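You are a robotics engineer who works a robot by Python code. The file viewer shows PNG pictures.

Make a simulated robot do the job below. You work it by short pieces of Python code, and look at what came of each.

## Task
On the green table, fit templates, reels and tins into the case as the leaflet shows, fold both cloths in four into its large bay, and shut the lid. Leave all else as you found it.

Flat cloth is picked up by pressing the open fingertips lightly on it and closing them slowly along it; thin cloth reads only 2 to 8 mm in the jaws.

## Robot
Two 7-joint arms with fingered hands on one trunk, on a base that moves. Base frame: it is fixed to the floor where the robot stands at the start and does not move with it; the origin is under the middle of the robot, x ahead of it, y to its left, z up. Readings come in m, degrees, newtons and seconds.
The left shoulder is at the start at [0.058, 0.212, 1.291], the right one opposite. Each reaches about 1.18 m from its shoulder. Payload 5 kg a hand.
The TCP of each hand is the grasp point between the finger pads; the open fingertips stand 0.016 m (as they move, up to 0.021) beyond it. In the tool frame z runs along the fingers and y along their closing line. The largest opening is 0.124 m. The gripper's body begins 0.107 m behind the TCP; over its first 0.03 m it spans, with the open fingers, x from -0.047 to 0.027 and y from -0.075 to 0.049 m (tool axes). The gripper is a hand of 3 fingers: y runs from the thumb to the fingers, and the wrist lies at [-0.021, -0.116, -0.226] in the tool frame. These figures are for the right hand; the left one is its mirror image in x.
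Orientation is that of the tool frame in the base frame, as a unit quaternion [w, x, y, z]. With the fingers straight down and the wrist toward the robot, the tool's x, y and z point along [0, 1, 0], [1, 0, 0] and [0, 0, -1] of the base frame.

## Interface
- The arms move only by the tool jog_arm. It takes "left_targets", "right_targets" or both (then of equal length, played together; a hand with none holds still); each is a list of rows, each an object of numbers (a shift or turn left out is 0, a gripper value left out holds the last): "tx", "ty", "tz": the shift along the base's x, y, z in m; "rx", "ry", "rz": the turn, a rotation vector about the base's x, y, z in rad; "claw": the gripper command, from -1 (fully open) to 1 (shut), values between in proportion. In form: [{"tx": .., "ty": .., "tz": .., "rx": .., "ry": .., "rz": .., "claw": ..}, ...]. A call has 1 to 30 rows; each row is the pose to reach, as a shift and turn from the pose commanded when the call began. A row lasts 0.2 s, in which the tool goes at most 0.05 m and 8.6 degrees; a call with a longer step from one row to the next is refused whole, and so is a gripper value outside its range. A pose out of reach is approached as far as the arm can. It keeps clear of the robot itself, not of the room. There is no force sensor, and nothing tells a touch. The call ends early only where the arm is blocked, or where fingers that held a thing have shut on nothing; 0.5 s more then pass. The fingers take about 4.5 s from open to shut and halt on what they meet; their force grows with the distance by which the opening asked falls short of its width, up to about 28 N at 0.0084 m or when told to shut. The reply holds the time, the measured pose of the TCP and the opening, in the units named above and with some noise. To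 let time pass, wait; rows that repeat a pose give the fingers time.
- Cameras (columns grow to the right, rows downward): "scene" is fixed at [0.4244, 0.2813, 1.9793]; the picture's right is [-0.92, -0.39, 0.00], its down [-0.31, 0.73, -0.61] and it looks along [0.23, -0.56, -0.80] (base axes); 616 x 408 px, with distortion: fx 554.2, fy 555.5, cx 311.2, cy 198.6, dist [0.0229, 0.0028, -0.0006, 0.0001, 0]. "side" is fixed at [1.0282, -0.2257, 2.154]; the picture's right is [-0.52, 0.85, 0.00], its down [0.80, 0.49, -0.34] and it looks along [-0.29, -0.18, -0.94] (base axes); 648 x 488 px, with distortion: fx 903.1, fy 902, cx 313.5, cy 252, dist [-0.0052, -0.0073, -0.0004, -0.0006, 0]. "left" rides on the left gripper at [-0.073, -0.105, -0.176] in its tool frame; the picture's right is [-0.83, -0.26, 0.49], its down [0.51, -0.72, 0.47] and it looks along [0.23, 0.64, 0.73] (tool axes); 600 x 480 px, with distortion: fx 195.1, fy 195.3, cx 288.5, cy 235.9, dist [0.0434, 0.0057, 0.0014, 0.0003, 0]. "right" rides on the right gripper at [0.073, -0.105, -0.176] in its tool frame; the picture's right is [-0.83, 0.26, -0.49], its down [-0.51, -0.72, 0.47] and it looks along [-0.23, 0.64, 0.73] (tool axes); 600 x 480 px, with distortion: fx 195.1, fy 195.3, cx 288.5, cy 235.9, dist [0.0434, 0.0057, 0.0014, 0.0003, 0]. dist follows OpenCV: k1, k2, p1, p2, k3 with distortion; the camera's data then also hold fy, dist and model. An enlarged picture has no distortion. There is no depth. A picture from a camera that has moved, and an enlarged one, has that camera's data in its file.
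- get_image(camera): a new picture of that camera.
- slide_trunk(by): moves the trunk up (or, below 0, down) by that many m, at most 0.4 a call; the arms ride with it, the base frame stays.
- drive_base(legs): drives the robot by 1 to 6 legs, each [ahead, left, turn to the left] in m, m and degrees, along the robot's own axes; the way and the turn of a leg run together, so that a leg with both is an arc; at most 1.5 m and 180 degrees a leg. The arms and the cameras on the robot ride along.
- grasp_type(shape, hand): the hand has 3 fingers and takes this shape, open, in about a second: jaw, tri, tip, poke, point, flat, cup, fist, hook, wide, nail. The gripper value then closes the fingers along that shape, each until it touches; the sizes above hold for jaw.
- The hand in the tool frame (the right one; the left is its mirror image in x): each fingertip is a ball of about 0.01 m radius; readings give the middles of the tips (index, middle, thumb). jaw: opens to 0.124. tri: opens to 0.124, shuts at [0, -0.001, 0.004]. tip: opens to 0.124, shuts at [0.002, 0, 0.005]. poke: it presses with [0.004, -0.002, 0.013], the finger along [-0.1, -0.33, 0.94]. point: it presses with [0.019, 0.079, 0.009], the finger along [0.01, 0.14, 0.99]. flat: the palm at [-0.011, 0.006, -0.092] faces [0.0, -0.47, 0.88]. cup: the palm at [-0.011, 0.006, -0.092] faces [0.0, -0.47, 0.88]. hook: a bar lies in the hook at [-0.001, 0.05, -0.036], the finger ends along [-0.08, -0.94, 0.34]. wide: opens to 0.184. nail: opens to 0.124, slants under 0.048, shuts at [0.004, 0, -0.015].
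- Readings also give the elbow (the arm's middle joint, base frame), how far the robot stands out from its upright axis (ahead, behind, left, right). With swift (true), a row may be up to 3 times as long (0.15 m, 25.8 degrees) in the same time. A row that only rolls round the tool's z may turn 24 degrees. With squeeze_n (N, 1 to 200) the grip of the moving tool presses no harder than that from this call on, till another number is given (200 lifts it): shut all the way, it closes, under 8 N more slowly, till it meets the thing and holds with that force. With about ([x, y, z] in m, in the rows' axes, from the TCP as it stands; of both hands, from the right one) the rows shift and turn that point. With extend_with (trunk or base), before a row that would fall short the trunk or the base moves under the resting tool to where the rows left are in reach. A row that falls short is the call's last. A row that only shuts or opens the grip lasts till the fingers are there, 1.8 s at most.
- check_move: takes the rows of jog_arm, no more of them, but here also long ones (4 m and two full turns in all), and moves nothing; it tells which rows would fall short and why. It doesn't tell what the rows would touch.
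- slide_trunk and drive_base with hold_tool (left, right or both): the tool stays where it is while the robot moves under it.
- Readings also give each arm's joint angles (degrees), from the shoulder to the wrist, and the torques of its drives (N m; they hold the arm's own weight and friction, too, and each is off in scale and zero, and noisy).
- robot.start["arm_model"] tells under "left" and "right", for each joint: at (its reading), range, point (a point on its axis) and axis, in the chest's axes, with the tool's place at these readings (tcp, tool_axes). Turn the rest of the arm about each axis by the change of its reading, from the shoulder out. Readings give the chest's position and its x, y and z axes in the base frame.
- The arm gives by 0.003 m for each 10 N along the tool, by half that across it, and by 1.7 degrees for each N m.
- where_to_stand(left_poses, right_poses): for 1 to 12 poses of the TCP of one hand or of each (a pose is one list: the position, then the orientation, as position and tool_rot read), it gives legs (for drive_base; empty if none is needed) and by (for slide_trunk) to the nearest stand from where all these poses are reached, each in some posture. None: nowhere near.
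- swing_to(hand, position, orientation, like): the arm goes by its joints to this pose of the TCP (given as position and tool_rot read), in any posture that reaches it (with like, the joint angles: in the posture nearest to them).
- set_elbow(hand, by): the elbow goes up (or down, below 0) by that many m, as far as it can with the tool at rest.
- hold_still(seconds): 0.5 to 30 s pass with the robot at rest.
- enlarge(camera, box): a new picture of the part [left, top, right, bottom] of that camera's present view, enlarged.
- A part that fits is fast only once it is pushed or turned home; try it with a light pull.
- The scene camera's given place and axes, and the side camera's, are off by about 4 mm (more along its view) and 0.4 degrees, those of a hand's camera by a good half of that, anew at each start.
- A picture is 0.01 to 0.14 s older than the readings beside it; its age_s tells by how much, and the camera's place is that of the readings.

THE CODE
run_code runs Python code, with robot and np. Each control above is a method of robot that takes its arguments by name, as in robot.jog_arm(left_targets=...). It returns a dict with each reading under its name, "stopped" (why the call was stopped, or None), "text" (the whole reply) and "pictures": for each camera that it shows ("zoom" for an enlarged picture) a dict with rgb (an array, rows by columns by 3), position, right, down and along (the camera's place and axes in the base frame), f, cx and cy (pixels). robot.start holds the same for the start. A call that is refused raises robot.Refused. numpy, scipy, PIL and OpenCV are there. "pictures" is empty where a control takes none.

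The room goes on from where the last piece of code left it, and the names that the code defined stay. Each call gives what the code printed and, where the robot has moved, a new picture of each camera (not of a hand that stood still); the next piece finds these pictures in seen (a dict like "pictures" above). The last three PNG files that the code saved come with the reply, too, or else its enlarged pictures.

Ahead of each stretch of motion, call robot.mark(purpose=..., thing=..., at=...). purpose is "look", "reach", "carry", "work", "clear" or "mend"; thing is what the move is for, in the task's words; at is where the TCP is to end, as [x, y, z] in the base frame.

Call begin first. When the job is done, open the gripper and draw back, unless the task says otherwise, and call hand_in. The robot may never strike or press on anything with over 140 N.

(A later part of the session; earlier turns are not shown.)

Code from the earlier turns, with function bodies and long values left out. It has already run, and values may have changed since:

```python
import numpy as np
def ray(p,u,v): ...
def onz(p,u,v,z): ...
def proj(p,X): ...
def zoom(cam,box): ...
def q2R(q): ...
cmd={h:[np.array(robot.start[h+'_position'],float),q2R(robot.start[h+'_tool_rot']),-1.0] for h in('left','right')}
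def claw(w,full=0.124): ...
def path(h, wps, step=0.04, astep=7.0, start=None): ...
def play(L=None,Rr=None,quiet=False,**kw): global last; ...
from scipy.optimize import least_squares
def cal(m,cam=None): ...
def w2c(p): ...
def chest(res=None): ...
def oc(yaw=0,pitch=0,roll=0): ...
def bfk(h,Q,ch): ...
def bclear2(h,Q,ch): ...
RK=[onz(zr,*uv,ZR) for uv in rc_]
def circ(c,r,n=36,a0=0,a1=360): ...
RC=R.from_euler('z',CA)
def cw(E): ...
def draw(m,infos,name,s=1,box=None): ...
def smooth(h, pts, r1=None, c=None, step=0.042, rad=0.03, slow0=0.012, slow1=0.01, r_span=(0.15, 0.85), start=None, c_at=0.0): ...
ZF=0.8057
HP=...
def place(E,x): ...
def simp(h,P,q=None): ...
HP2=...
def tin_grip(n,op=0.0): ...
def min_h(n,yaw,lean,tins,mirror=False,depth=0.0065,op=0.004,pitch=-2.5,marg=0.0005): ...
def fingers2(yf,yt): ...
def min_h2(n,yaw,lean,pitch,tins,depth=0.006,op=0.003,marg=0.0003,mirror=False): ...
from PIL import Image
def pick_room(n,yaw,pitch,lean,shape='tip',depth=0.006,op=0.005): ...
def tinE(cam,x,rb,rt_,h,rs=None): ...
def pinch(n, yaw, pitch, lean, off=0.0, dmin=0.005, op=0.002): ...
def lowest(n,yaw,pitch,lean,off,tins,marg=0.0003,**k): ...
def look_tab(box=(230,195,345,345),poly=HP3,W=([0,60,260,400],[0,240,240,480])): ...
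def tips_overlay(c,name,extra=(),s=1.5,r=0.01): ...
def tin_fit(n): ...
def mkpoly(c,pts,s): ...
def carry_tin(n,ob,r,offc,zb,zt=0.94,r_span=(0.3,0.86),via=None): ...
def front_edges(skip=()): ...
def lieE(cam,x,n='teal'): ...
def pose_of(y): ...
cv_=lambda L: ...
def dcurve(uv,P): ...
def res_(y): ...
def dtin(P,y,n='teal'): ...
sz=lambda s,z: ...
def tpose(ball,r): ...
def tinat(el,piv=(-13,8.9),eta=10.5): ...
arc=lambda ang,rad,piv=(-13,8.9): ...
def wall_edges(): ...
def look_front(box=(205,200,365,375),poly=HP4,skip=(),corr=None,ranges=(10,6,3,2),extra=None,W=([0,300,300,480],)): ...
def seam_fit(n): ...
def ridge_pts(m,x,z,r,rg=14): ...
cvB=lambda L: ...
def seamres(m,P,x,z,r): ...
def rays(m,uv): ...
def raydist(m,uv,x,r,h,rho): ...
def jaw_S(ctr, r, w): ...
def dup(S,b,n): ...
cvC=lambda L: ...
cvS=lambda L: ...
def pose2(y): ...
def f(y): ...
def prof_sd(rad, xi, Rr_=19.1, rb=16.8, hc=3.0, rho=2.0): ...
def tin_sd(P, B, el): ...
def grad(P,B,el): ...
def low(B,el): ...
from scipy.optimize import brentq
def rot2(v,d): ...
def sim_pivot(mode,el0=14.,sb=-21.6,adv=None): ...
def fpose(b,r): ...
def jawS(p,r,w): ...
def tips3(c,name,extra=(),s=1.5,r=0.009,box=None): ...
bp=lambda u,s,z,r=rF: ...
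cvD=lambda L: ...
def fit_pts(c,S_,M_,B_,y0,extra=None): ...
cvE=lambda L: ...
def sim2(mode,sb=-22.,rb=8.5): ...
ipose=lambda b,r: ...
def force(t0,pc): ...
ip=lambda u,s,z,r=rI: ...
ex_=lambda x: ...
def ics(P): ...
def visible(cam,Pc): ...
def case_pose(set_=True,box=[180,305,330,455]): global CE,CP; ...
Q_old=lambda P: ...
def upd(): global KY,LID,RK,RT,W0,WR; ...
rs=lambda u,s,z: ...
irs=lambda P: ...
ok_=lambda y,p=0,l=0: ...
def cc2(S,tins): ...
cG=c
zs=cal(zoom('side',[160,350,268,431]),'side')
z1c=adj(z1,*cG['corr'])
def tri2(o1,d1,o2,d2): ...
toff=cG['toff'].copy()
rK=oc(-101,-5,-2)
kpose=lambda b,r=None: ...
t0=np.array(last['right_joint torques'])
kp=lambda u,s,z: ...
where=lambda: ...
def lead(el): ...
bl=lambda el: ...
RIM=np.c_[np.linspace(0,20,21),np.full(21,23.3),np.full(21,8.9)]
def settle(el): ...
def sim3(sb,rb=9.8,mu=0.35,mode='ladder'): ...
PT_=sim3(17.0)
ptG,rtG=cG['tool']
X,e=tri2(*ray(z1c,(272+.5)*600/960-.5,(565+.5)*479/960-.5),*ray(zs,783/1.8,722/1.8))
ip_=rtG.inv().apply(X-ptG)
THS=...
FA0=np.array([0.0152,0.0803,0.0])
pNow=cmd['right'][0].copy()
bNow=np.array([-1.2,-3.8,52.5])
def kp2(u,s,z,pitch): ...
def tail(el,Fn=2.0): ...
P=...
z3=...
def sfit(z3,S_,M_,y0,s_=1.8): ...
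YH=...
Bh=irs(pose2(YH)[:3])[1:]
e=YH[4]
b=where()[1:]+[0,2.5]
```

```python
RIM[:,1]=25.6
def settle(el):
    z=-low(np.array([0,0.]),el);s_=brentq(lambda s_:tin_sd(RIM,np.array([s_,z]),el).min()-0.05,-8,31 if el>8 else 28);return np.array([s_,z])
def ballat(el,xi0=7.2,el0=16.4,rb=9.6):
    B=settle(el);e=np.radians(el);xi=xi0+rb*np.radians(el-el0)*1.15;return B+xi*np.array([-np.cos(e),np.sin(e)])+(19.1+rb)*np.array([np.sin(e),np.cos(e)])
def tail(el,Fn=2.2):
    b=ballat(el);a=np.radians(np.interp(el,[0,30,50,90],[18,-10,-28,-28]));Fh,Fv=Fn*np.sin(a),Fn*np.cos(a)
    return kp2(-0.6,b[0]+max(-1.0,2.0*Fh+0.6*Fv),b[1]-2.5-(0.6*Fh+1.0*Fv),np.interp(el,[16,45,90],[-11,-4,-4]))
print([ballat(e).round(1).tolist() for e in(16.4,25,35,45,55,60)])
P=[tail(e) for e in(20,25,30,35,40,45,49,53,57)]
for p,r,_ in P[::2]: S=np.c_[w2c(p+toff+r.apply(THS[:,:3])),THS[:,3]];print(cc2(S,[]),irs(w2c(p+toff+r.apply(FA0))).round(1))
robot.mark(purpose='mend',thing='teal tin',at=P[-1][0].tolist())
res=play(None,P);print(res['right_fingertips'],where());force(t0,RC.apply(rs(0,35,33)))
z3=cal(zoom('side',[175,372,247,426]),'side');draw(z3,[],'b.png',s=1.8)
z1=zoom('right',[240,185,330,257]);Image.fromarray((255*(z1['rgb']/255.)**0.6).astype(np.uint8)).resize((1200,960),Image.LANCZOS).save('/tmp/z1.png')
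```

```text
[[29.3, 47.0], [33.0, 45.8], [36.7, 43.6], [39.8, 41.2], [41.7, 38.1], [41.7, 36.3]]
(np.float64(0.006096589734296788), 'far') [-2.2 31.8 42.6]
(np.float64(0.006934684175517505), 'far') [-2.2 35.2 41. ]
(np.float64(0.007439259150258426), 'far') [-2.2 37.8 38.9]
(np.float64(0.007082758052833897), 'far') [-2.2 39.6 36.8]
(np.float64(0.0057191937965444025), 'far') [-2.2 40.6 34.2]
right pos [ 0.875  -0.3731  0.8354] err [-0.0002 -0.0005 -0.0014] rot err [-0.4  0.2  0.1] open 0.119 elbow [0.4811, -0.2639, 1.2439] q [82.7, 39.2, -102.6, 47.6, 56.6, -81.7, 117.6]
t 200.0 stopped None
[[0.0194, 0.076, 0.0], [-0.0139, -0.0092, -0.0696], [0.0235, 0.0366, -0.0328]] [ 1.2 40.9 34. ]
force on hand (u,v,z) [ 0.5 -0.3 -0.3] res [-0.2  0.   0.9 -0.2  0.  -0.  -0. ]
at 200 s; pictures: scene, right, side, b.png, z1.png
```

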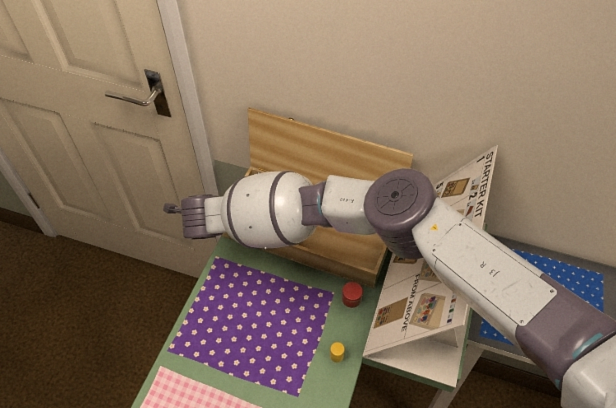

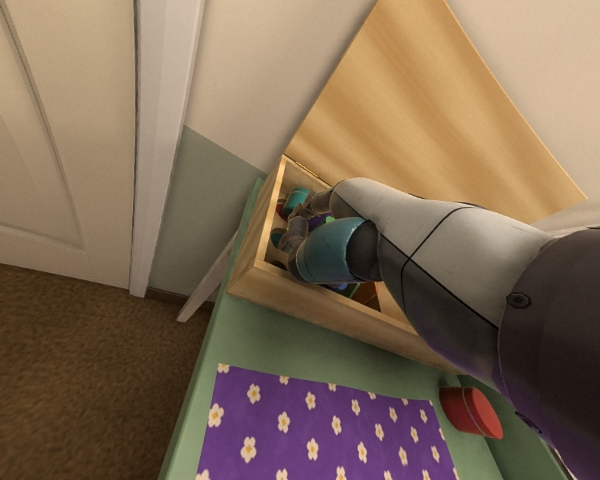

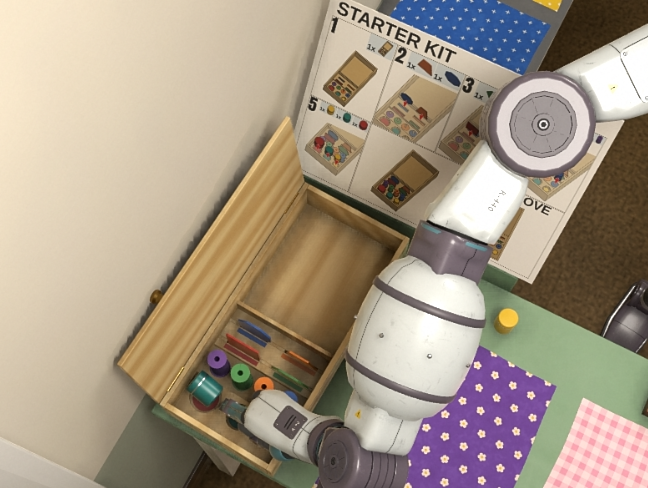

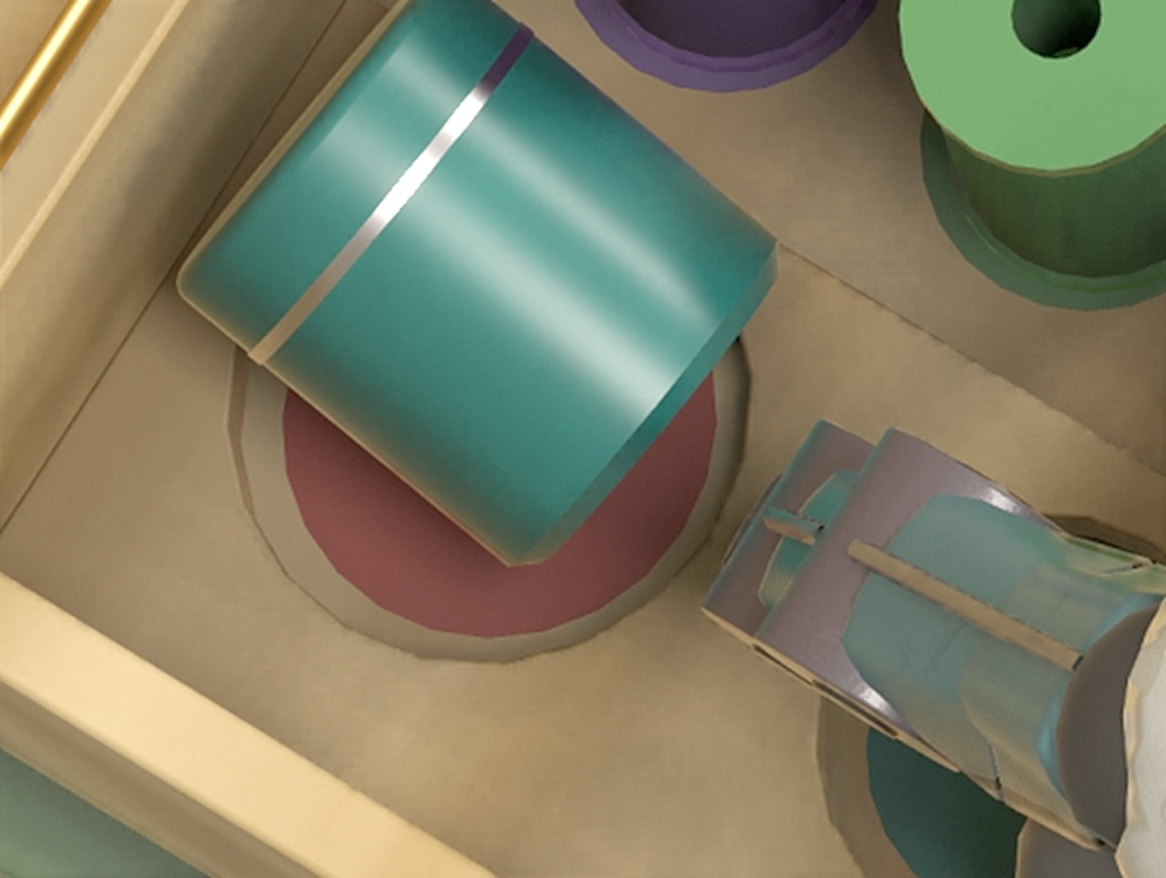

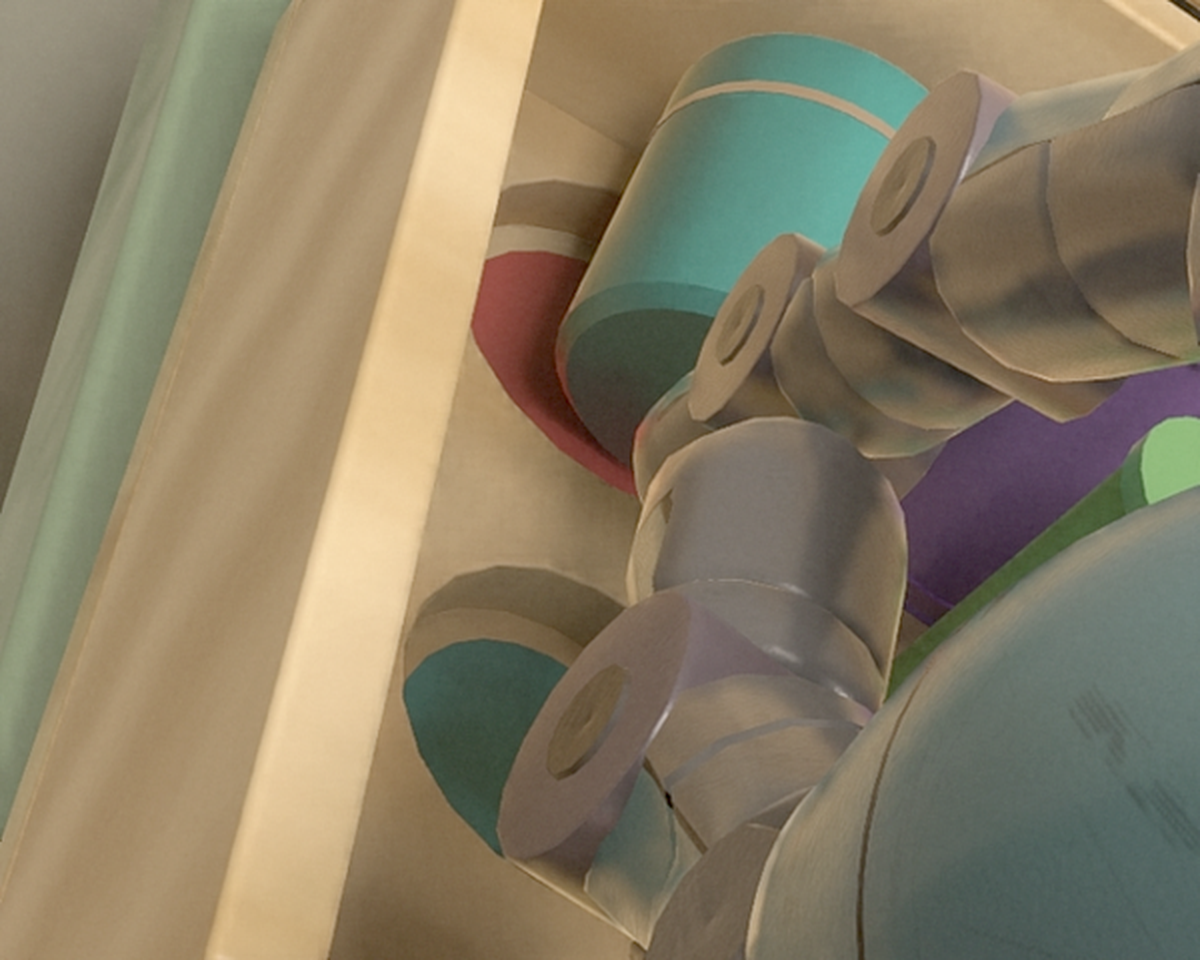

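```python
YI=sfit(z3,[(185,268),(250,185),(330,85),(395,10),(510,15),(620,108),(760,228),(215,322),(350,432),(490,550)],[(265,350),(330,272),(400,195),(460,122),(520,45)],np.r_[rs(-6,-6,23),np.radians(-102),0.27])
print('rel azimuth',np.degrees(YI[3])-KY)
rJ=oc(-97,-14,0);hv=RC.apply(rs(0,112,108))-toff;p0=cmd['right'][0]
P=smooth('right',[p0+[0,0,0.045],hv],r1=rJ,slow0=0.012,step=0.03,rad=0.015,r_span=(0.4,1))
print('flat reach',irs(w2c(hv+toff+rJ.apply([0.03,0.145,-0.02]))),cc2(jawS(hv,rJ,0.124),[]))
if simp('right',P):
    robot.mark(purpose='mend',thing='teal tin',at=hv.tolist())
    res=play(None,P)
    res=robot.grasp_type(shape='jaw',hand='right');last=res;cmd['right'][2]=-1.0;print(res['right_fingertips'],res['right_opening'])
    a=case_pose();upd()
    z3=cal(zoom('side',[170,365,242,419]),'side');x=pose2(YI);E=cw(place(np.vstack([lieE(z3,x),circ((0,0,0.0319),0.0194,60)]),x));draw(z3,[(proj(z3,E[:,:3]),np.ones(len(E),bool))],'b.png',s=1.8)
    c=look_front(box=(195,160,345,340),poly=HP,corr=cG['corr'],W=([0,300,300,480],));cI=c
    E=cw(place(np.vstack([lieE(c,x),circ((0,0,0.0319),0.0194,60)]),x));draw(c,[c['inf'],(proj(c,E[:,:3]),np.ones(len(E),bool))],'a.png',s=1.3)
```

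```text
centre [-8.5 -4.3 23. ] base [-5.9 15.9 17.6] [-100.    14.9] rms 0.79
rel azimuth -97.27962676543346
flat reach [ 19.773  -25.7151 162.4846] (np.float64(0.03279828817180275), 'left')
sim right clear [0.167 0.072 0.132 0.168] at [1 0 0 0] of 5 margin 27 j6 err 0.0000 q [  89.   43. -107.   59.   49.  -88.  121.]
right pos [ 0.8806 -0.3827  0.913 ] err [-0.0004 -0.0002 -0.0027] rot err [-0.   0.2 -0.1] open 0.119 elbow [0.4739, -0.2879, 1.2872] q [89.2, 42.7, -107.2, 58.5, 49.0, -88.2, 120.9]
t 201.4 stopped None
[[0.0086, 0.07, 0.0041], [-0.0162, 0.0665, 0.0059], [0.001, -0.0635, 0.0045]] 0.1172
 edges 458/644 rms 0.33 px
case shift [ 0.0024 -0.0169] turn -2.72
 edges 140/386 rms 0.42 px
flowers 3 corr [ 0.0047 -0.0043 -0.0024] [-0.25  0.17  0.16] sd [0.0007 0.0003 0.0004] toff [ 0.0047 -0.0052 -0.0016]
at 202 s; pictures: scene, right, side, b.png, a.png
```

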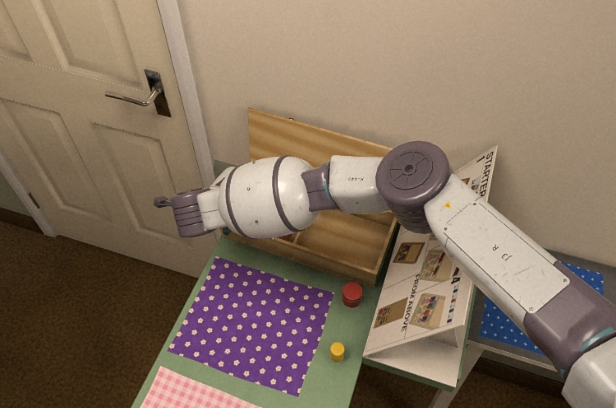

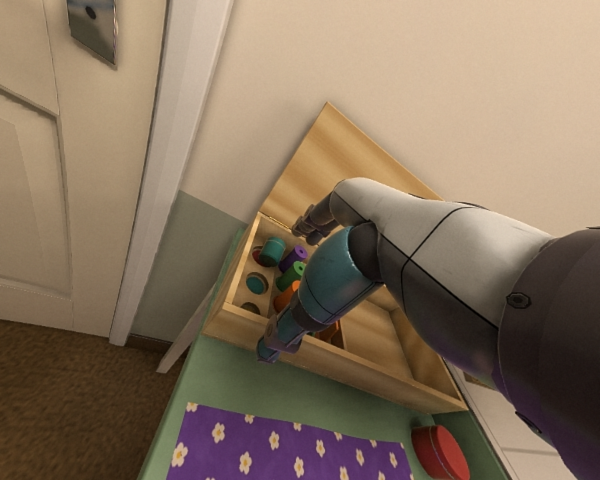

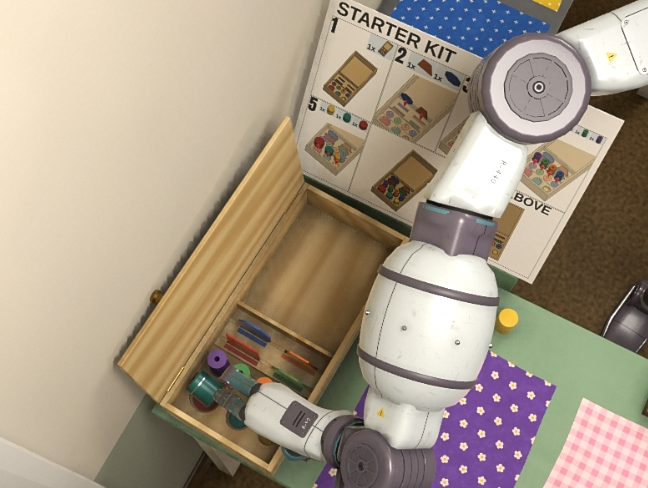

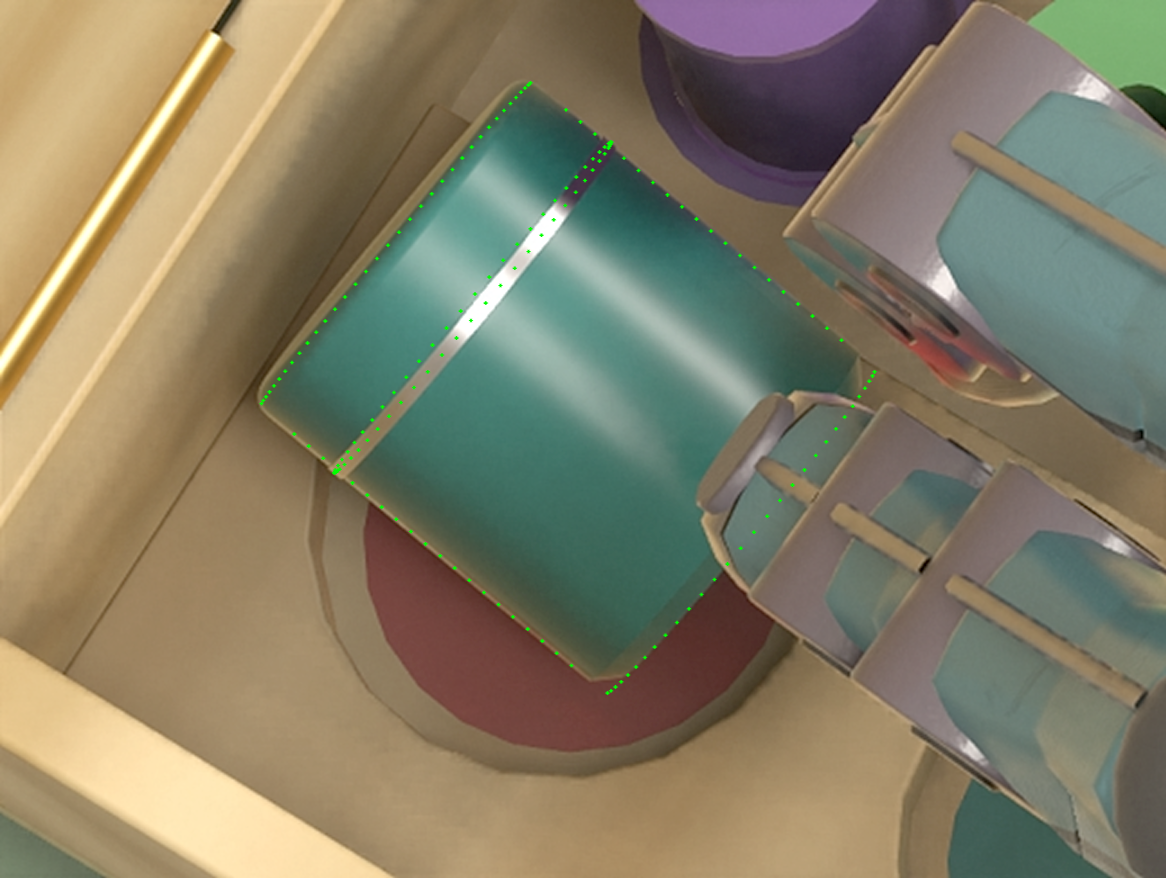

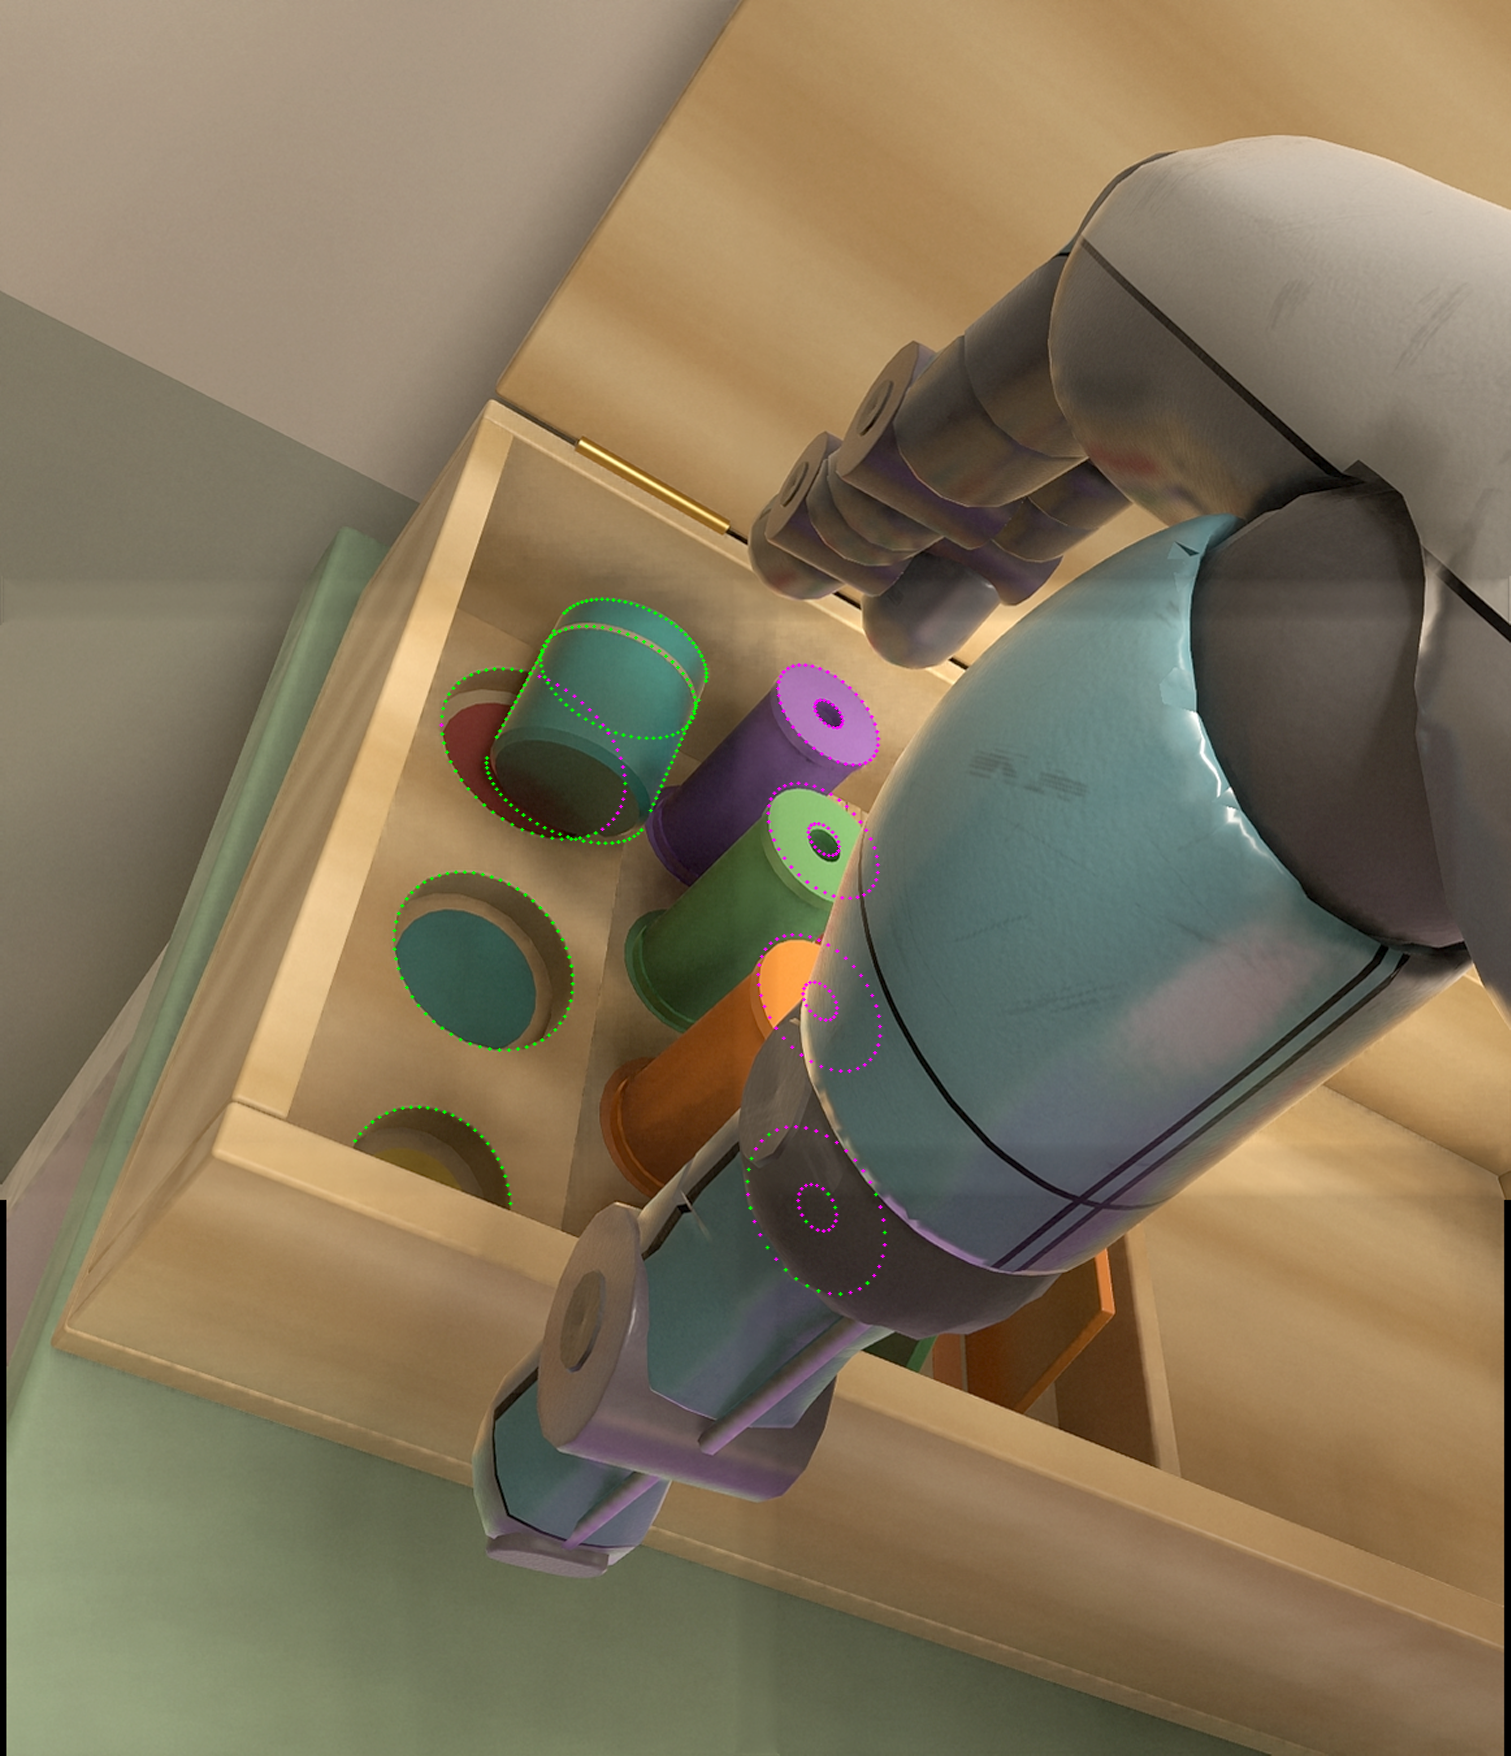

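```python
toff=np.array([0.0044,-0.0053,-0.0018]);wJ=0.02
FB=np.array([-0.0062,wJ/2+0.0105+0.0022,0.0032])   # middle of the two real balls
rJ=oc(-100,-22,0);azI=np.radians(7.3);aI=np.array([np.sin(azI),np.cos(azI)]);BI=irs(pose2(YI)[:3]);elI=np.degrees(YI[4])
ETA=np.sqrt((19.1+8.7)**2-11.6**2)
def tplane(el,xi):
    # floor-stick: base centre (along a, z) relative to the present base
    e=np.radians(el);e0=np.radians(elI);ax=lambda e:np.array([-np.cos(e),np.sin(e)]);et=lambda e:np.array([np.sin(e),np.cos(e)]);ec=np.arctan2(2.3,3.0)
    f1=np.array([0,BI[2]])+3*ax(e0)-19.1*et(e0);f1[1]=0
    B=f1-3*ax(e)+19.1*et(e) if e<ec else f1+[np.hypot(3,2.3),0]+16.8*et(e)
    return B,B+xi*ax(e)+ETA*et(e)
def jp(u,s,z,r=None):
    r=rJ if r is None else r;return [RC.apply(rs(u,s,z))-r.apply(FB)-toff+zfix,r,claw(wJ)]
zfix=np.array([0,0,0.0015])
def ballJ(el,xi0=14.5):
    B,b=tplane(el,xi0+7.9*np.radians(el-elI));return np.r_[BI[:2]+aI*b[0],b[1]],np.r_[BI[:2]+aI*B[0],B[1]]
for el in(15,25,35,45,52,58,62):
    b,B=ballJ(el);p,r,_=jp(*b);S=jawS(p-zfix,r,wJ);print(el,b.round(1),B.round(1),cc2(S,[]),'thumb',irs(S[0,:3]).round(0),'rim gap %.1f'%tin_sd(RIM,B[1:],el).min())
b0=ballJ(elI)[0]
P=path('right',[dict(p=jp(b0[0],b0[1]+28,92)[0],r=rJ,c=claw(wJ),n=12),dict(p=jp(b0[0],b0[1]+6,72)[0],n=5),dict(p=jp(*(b0+[0,0,5]))[0],n=4)])
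print([ '%.0f %s'%(lambda k:(k[0]*1e3,k[1]))(cc2(jawS(p-zfix,r,max(wJ,0.124-0.0052*max(0,i-1))),[])) for i,(p,r,_) in enumerate(P)])
```

```text
15 [-6.9  8.5 45.8] [-5.9 15.9 17.7] (np.float64(0.012878008408537197), 'r_purple') thumb [ 3. 48. 30.] rim gap 11.6
25 [-6.  15.1 45.7] [-5.6 18.8 16. ] (np.float64(0.013113936421256774), 'r_green') thumb [ 4. 54. 30.] rim gap 9.1
35 [-5.2 21.8 44.5] [-5.2 21.4 13.9] (np.float64(0.011683327736699653), 'r_green') thumb [ 5. 61. 29.] rim gap 6.3
45 [-4.3 28.3 42.9] [-4.9 23.7 11.9] (np.float64(0.011343451539566186), 'r_green') thumb [ 6. 67. 27.] rim gap 3.5
52 [-3.8 32.8 41.4] [-4.8 25.  10.3] (np.float64(0.011102533712367987), 'r_green') thumb [ 6. 72. 25.] rim gap 1.5
58 [-3.3 36.5 39.6] [-4.6 26.   8.9] (np.float64(0.011297690496760765), 'r_green') thumb [ 7. 76. 24.] rim gap -0.2
62 [-3.  38.9 38.3] [-4.6 26.6  7.9] (np.float64(0.011659288471014833), 'r_green') thumb [ 7. 78. 22.] rim gap -1.4
['27 left', '21 left', '15 left', '9 left', '4 left', '2 left', '1 left', '4 left', '9 left', '14 left', '19 left', '23 far', '23 far', '23 far', '23 far', '23 r_purple', '19 r_purple', '15 r_purple', '13 r_purple', '12 r_purple', '12 r_purple']
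at 202 s; pictures: none, as the robot has not moved
```

```python
P=path('right',[dict(p=jp(b0[0],b0[1]+26,116)[0],r=rJ,c=claw(wJ),n=10),dict(p=jp(b0[0],b0[1]+6,76)[0],n=7),dict(p=jp(*(b0+[0,0,5]))[0],n=4)])
cl=[cc2(jawS(p-zfix,r,max(wJ,0.124-0.0052*max(0,i-1))),[]) for i,(p,r,_) in enumerate(P)];print(['%.0f %s'%(k[0]*1e3,k[1]) for k in cl])
if simp('right',P+[jp(*ballJ(58)[0])]) and min(k[0] for k in cl)>0.008:
    robot.mark(purpose='mend',thing='teal tin',at=P[-1][0].tolist())
    res=play(None,P);print(res['right_fingertips'],res['right_joint torques'])
    c=look_front(box=(215,195,385,400),poly=HP2,corr=cI['corr'],W=())
    x=pose2(YI);E=cw(place(np.vstack([lieE(c,x),circ((0,0,0.0319),0.0194,60)]),x))
    T=tips3(c,'a.png',[c['inf'],(proj(c,E[:,:3]),np.ones(len(E),bool))],s=2.2,box=[200,100,750,750]);pt,rt=c['tool'];print(irs(T),'balls',irs(w2c(pt+rt.apply(FB))),'wanted',b0+[0,0,5])
    z3=cal(zoom('side',[170,365,242,419]),'side');draw(z3,[],'b.png',s=1.8)
```

```text
['27 left', '22 left', '17 left', '14 left', '13 left', '14 left', '16 left', '21 left', '27 left', '32 far', '29 far', '27 far', '26 far', '25 far', '24 far', '24 far', '22 r_purple', '17 r_purple', '13 r_purple', '12 r_purple', '12 r_purple']
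sim right clear [0.11  0.062 0.076 0.113] at [20 21 20 21] of 22 margin 27 j6 err 0.0001 q [  81.   34. -110.   37.   46.  -82.  120.]
right pos [ 0.884  -0.4643  0.8527] err [ 0.0005  0.0003 -0.0016] rot err [-0.1  0.  -0.1] open 0.0199 elbow [0.495, -0.2329, 1.226] q [81.4, 34.7, -108.6, 35.6, 45.6, -80.1, 118.2]
t 207.1 stopped None
[[0.0075, 0.0188, 0.0044], [-0.0165, 0.0209, 0.0058], [-0.0001, -0.0212, 0.0046]] [43.29, 5.4, 6.36, -5.42, -1.39, -0.8, 0.0]
 edges 147/351 rms 0.53 px
flowers 0 corr [ 0.0041 -0.0045 -0.0028] [-0.36  0.12  0.36] sd [0.0003 0.0003 0.0003] toff [ 0.0048 -0.0059 -0.0016]
[[  8.0588   9.578   48.4942]
 [-16.0642  10.0711  48.0385]
 [  5.0274  47.1322  33.0575]] balls [-5.9201  8.1381 51.1127] wanted [-6.8906  8.4231 50.8296]
at 207 s; pictures: scene, right, side, a.png, b.png
```

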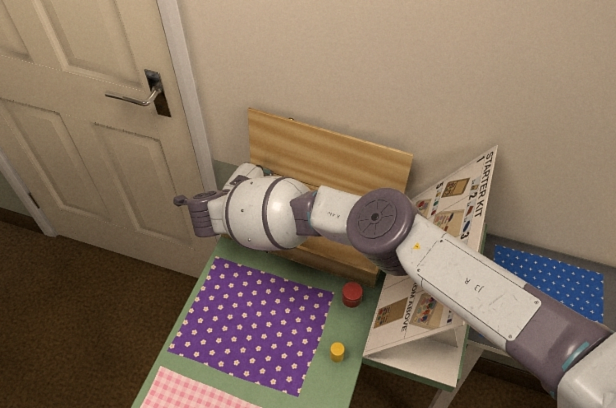

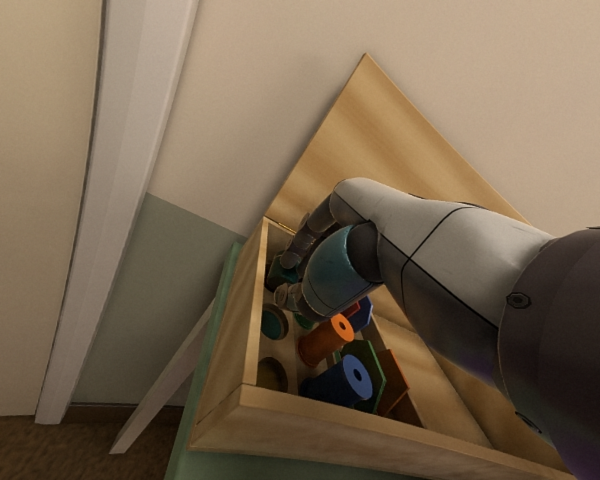

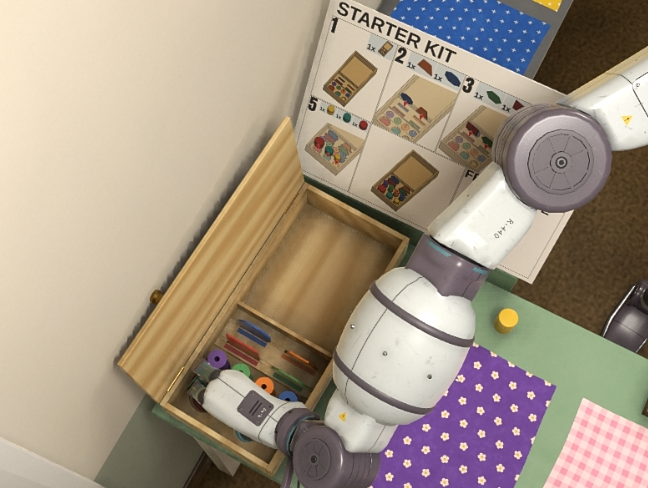

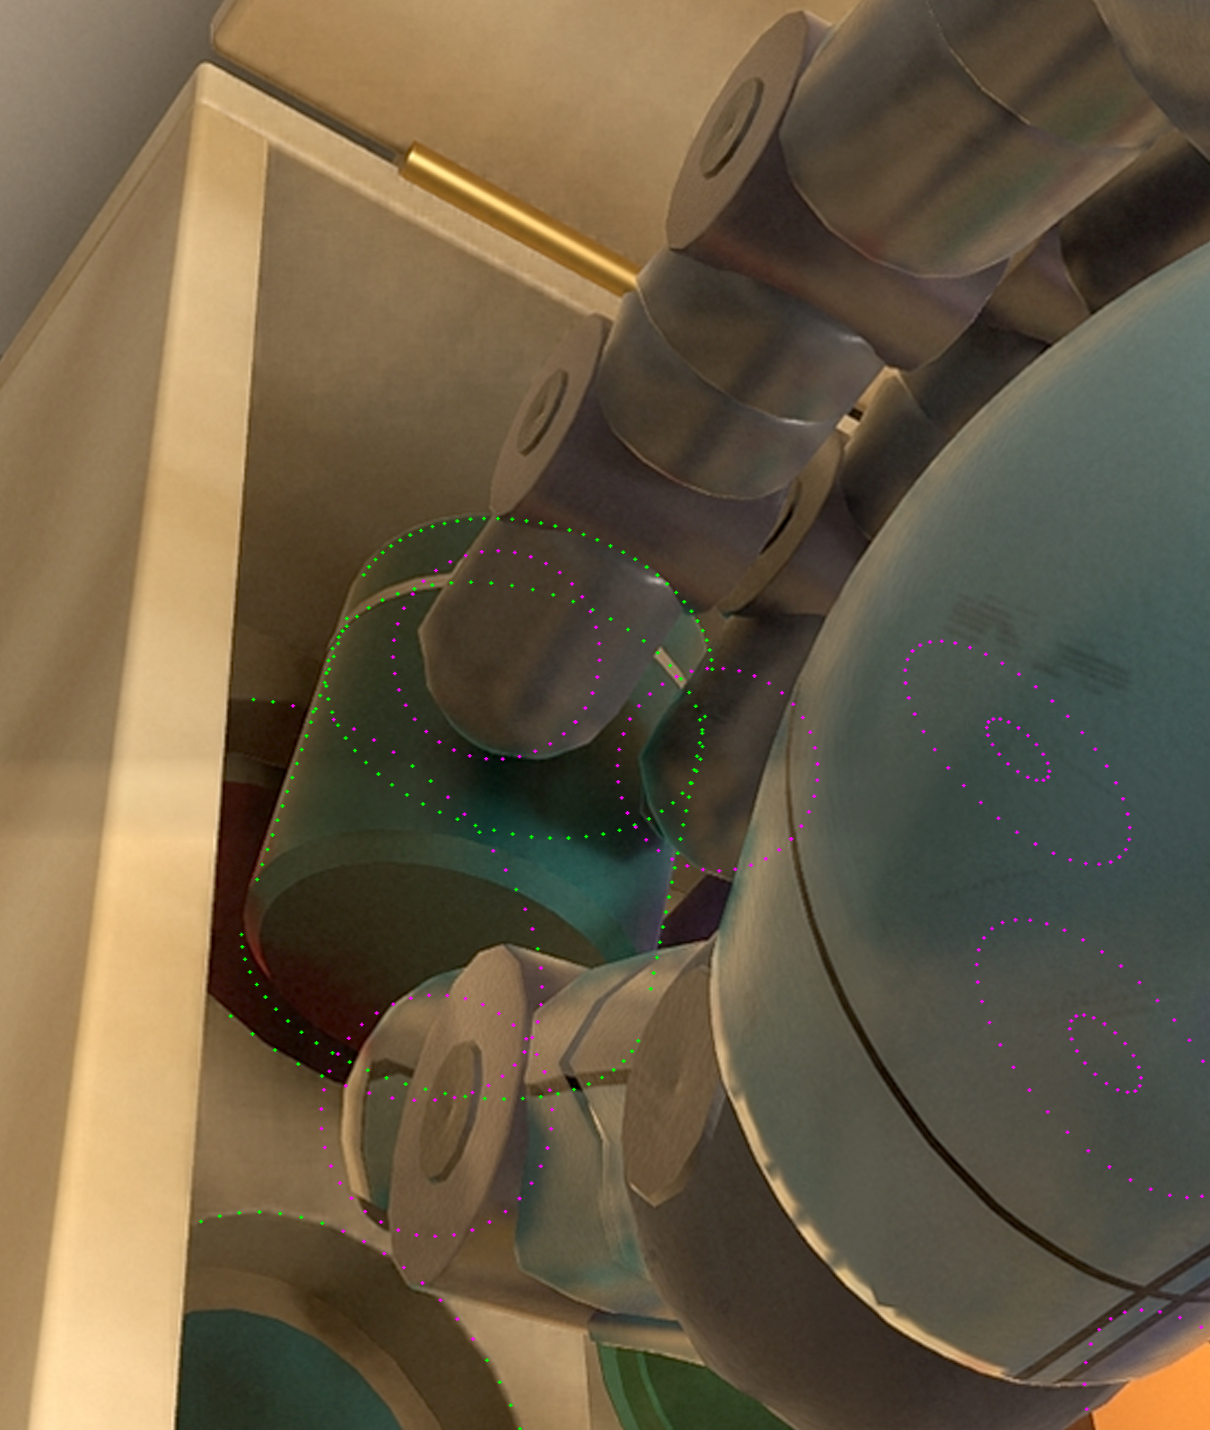

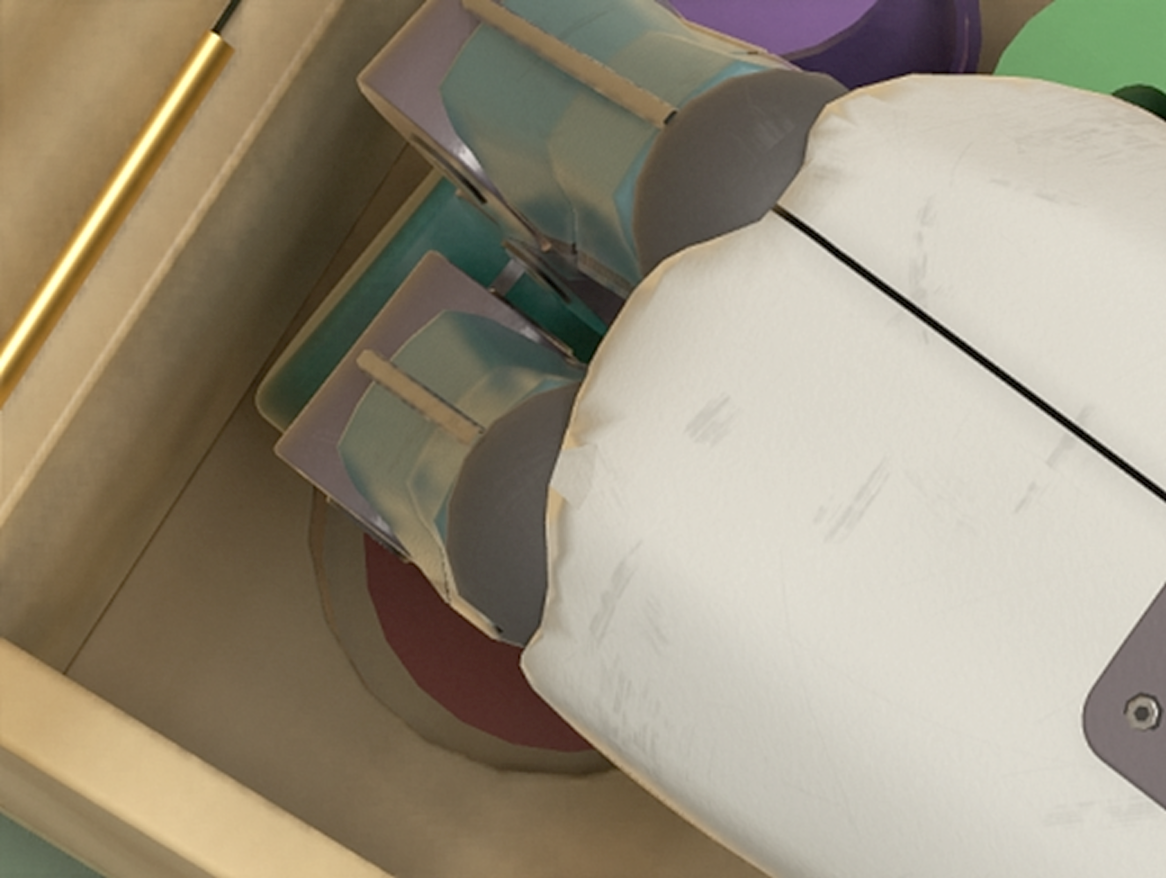

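```python
t0=np.array(last['right_joint torques']);bnow=irs(w2c(pt+rt.apply(FB)));pN=cmd['right'][0].copy();pM=np.array(last['right_position']);f0=np.array(last['right_fingertips'])
jq=lambda b,r=None:[pN+RC.apply(RK.apply((np.array(b)-bnow)*1e-3))+rJ.apply(FB)-(rJ if r is None else r).apply(FB),rJ if r is None else r,claw(wJ)]
def whereJ():
    d=np.array(last['right_fingertips'])-f0;r=q2R(last['right_tool_rot']);print('finger yield',(d[:2]*1e3).round(1).tolist())
    return (bnow+RK.inv().apply(RC.inv().apply(np.array(last['right_position'])-pM+r.apply(FB+d[:2].mean(0))-rJ.apply(FB)))*1e3).round(1)
P=[jq(b0+[0,0,1.5]),jq(b0+[0,0,-0.5]),jq(b0+[0,0.5,-2.0])]
robot.mark(purpose='mend',thing='teal tin',at=P[-1][0].tolist())
res=play(None,P);print(whereJ(),b0);force(t0,RC.apply(rs(-6,8,38)))
z1=zoom('right',[250,225,340,297]);Image.fromarray((255*(z1['rgb']/255.)**0.5).astype(np.uint8)).resize((1200,960),Image.LANCZOS).save('/tmp/z1.png')
```

```text
right pos [ 0.8833 -0.4625  0.8519] err [0.0008 0.0013 0.0049] rot err [-0.8 -0.2 -0.1] open 0.0185 elbow [0.4961, -0.2291, 1.222] q [80.9, 34.2, -108.6, 35.0, 45.0, -80.0, 118.6]
t 208.2 stopped None
finger yield [[0.6, 1.3, 1.5], [0.0, 0.0, 0.0]]
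[-6.5  9.1 50.1] [-6.8906  8.4231 45.8296]
force on hand (u,v,z) [ 2.6  1.3 12.6] res [ 0.7  1.2 -0.3  0.7  0.1  0.  -0. ]
at 208 s; pictures: scene, side, z1.png
```

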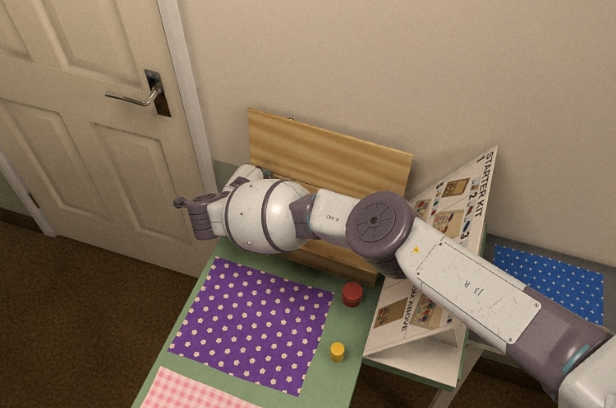

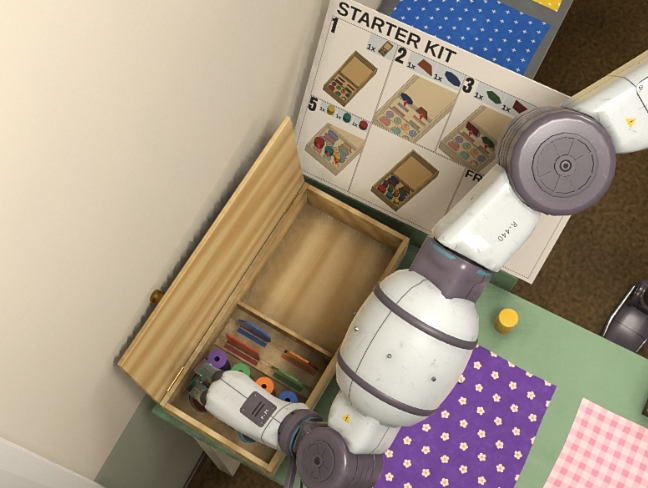

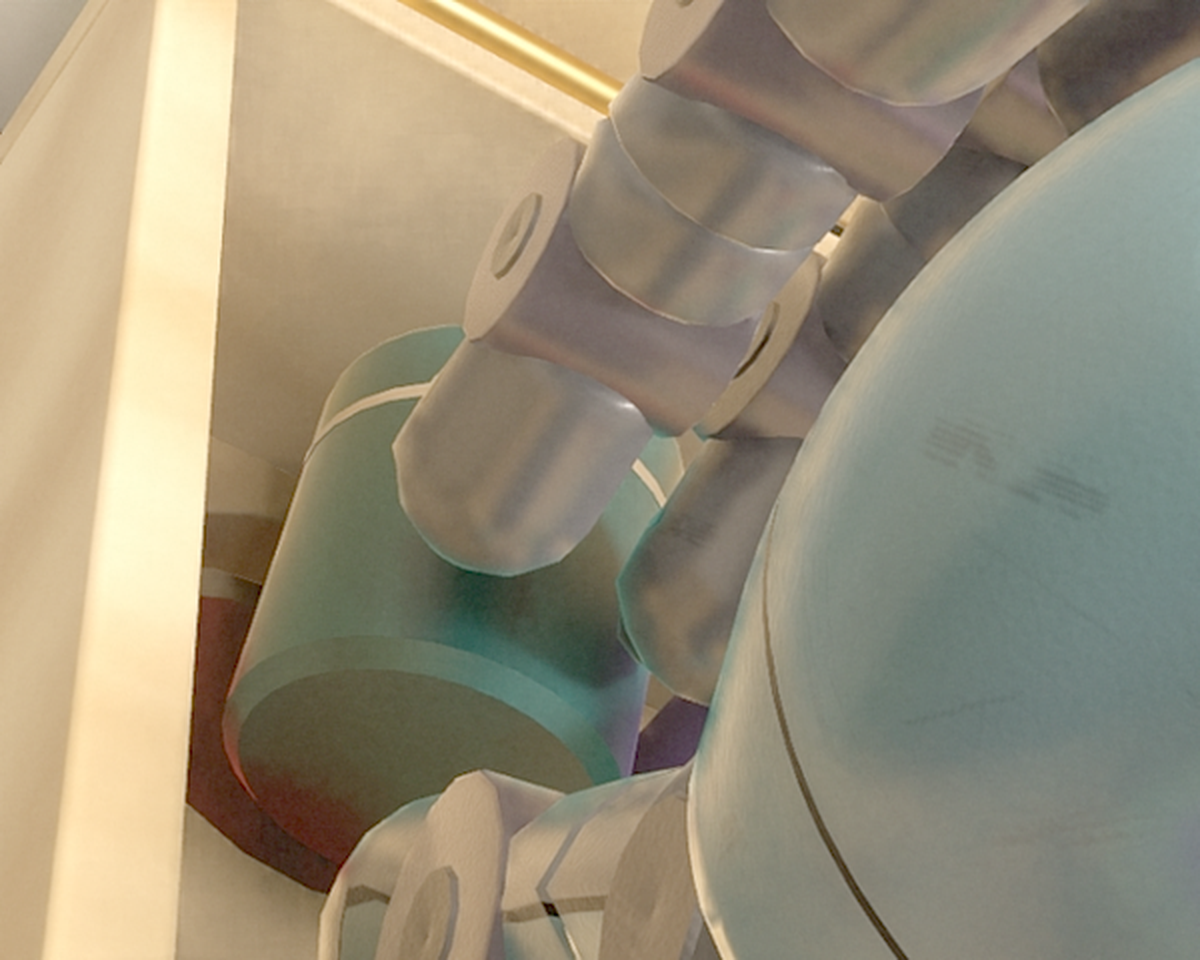

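```python
dt=np.array(last['right_joint torques'])-t0;print(dt.round(2),np.array(last['right_fingertips'])-f0,last['right_joint angles'])
Q=np.array([last['right_joint angles']],float);p,Tt,pts,axs=bfk('right',Q,chest());w=np.array([1,1,1,1.5,4,4,4.])
rt_=q2R(last['right_tool_rot']);pt_=np.array(last['right_position'])
cands={'tips':pt_+rt_.apply([0,0.02,0.01]),'thumb tip':pt_+rt_.apply([0,-0.025,0.012]),'thumb mcp':pt_+rt_.apply([0,-0.06,-0.05]),'palm':pt_+rt_.apply([0,-0.075,-0.12]),'mid PIP':pt_+rt_.apply([-0.025,0.05,-0.03]),'wrist':pts[0,5],'forearm':(pts[0,5]+pts[0,3])/2,'elbow':pts[0,3]}
for nm,pc in cands.items():
    J=np.cross(axs[0],pc-pts[0])
    if nm in('forearm','wrist'): J[4:]=0
    if nm=='elbow': J[3:]=0
    F=np.linalg.lstsq(J*w[:,None],-dt*w,rcond=None)[0];print(nm,irs(w2c(pc+toff)).round(0),F.round(1),'res %.2f'%np.linalg.norm((J@F+dt)*w))
print(bclear2('right',Q,chest()))
zc=cal(zoom('scene',[170,160,290,240]),'scene');draw(zc,[],'a.png',s=1.8)
z3=cal(zoom('side',[175,335,335,456]),'side');draw(z3,[],'b.png',s=1.8)
z1=zoom('right',[215,265,375,393]);Image.fromarray((255*(z1['rgb']/255.)**0.5).astype(np.uint8)).resize((1200,960),Image.LANCZOS).save('/tmp/z1.png')
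```

```text
[-10.29   1.64  -1.51   2.54   2.6    0.52  -0.33] [[0.0006 0.0013 0.0015]
 [0.     0.     0.    ]
 [0.     0.     0.    ]] [80.9, 34.2, -108.6, 35.0, 45.0, -80.0, 118.6]
tips [-1. 10. 43.] [ 2.5  1.4 12.7] res 1.94
thumb tip [ 4. 50. 24.] [ 2.4  0.7 13.4] res 3.11
thumb mcp [ 11. 106.  67.] [ 2.7 -0.2 13.7] res 5.22
palm [ 16. 146. 126.] [ 3.5 -0.5 13.4] res 7.09
mid PIP [-28.   1.  91.] [ 3.3  1.3 12.1] res 2.43
wrist [  5. 227. 207.] [19.5 -3.9  3.8] res 10.80
forearm [-189.  250.  312.] [31.4 -9.2  3.9] res 10.72
elbow [-383.  272.  416.] [-182152.   112712.9   67876.9] res 11.35
[[0.1136 0.0591 0.0792 0.118 ]]
at 208 s; pictures: a.png, b.png, z1.png
```

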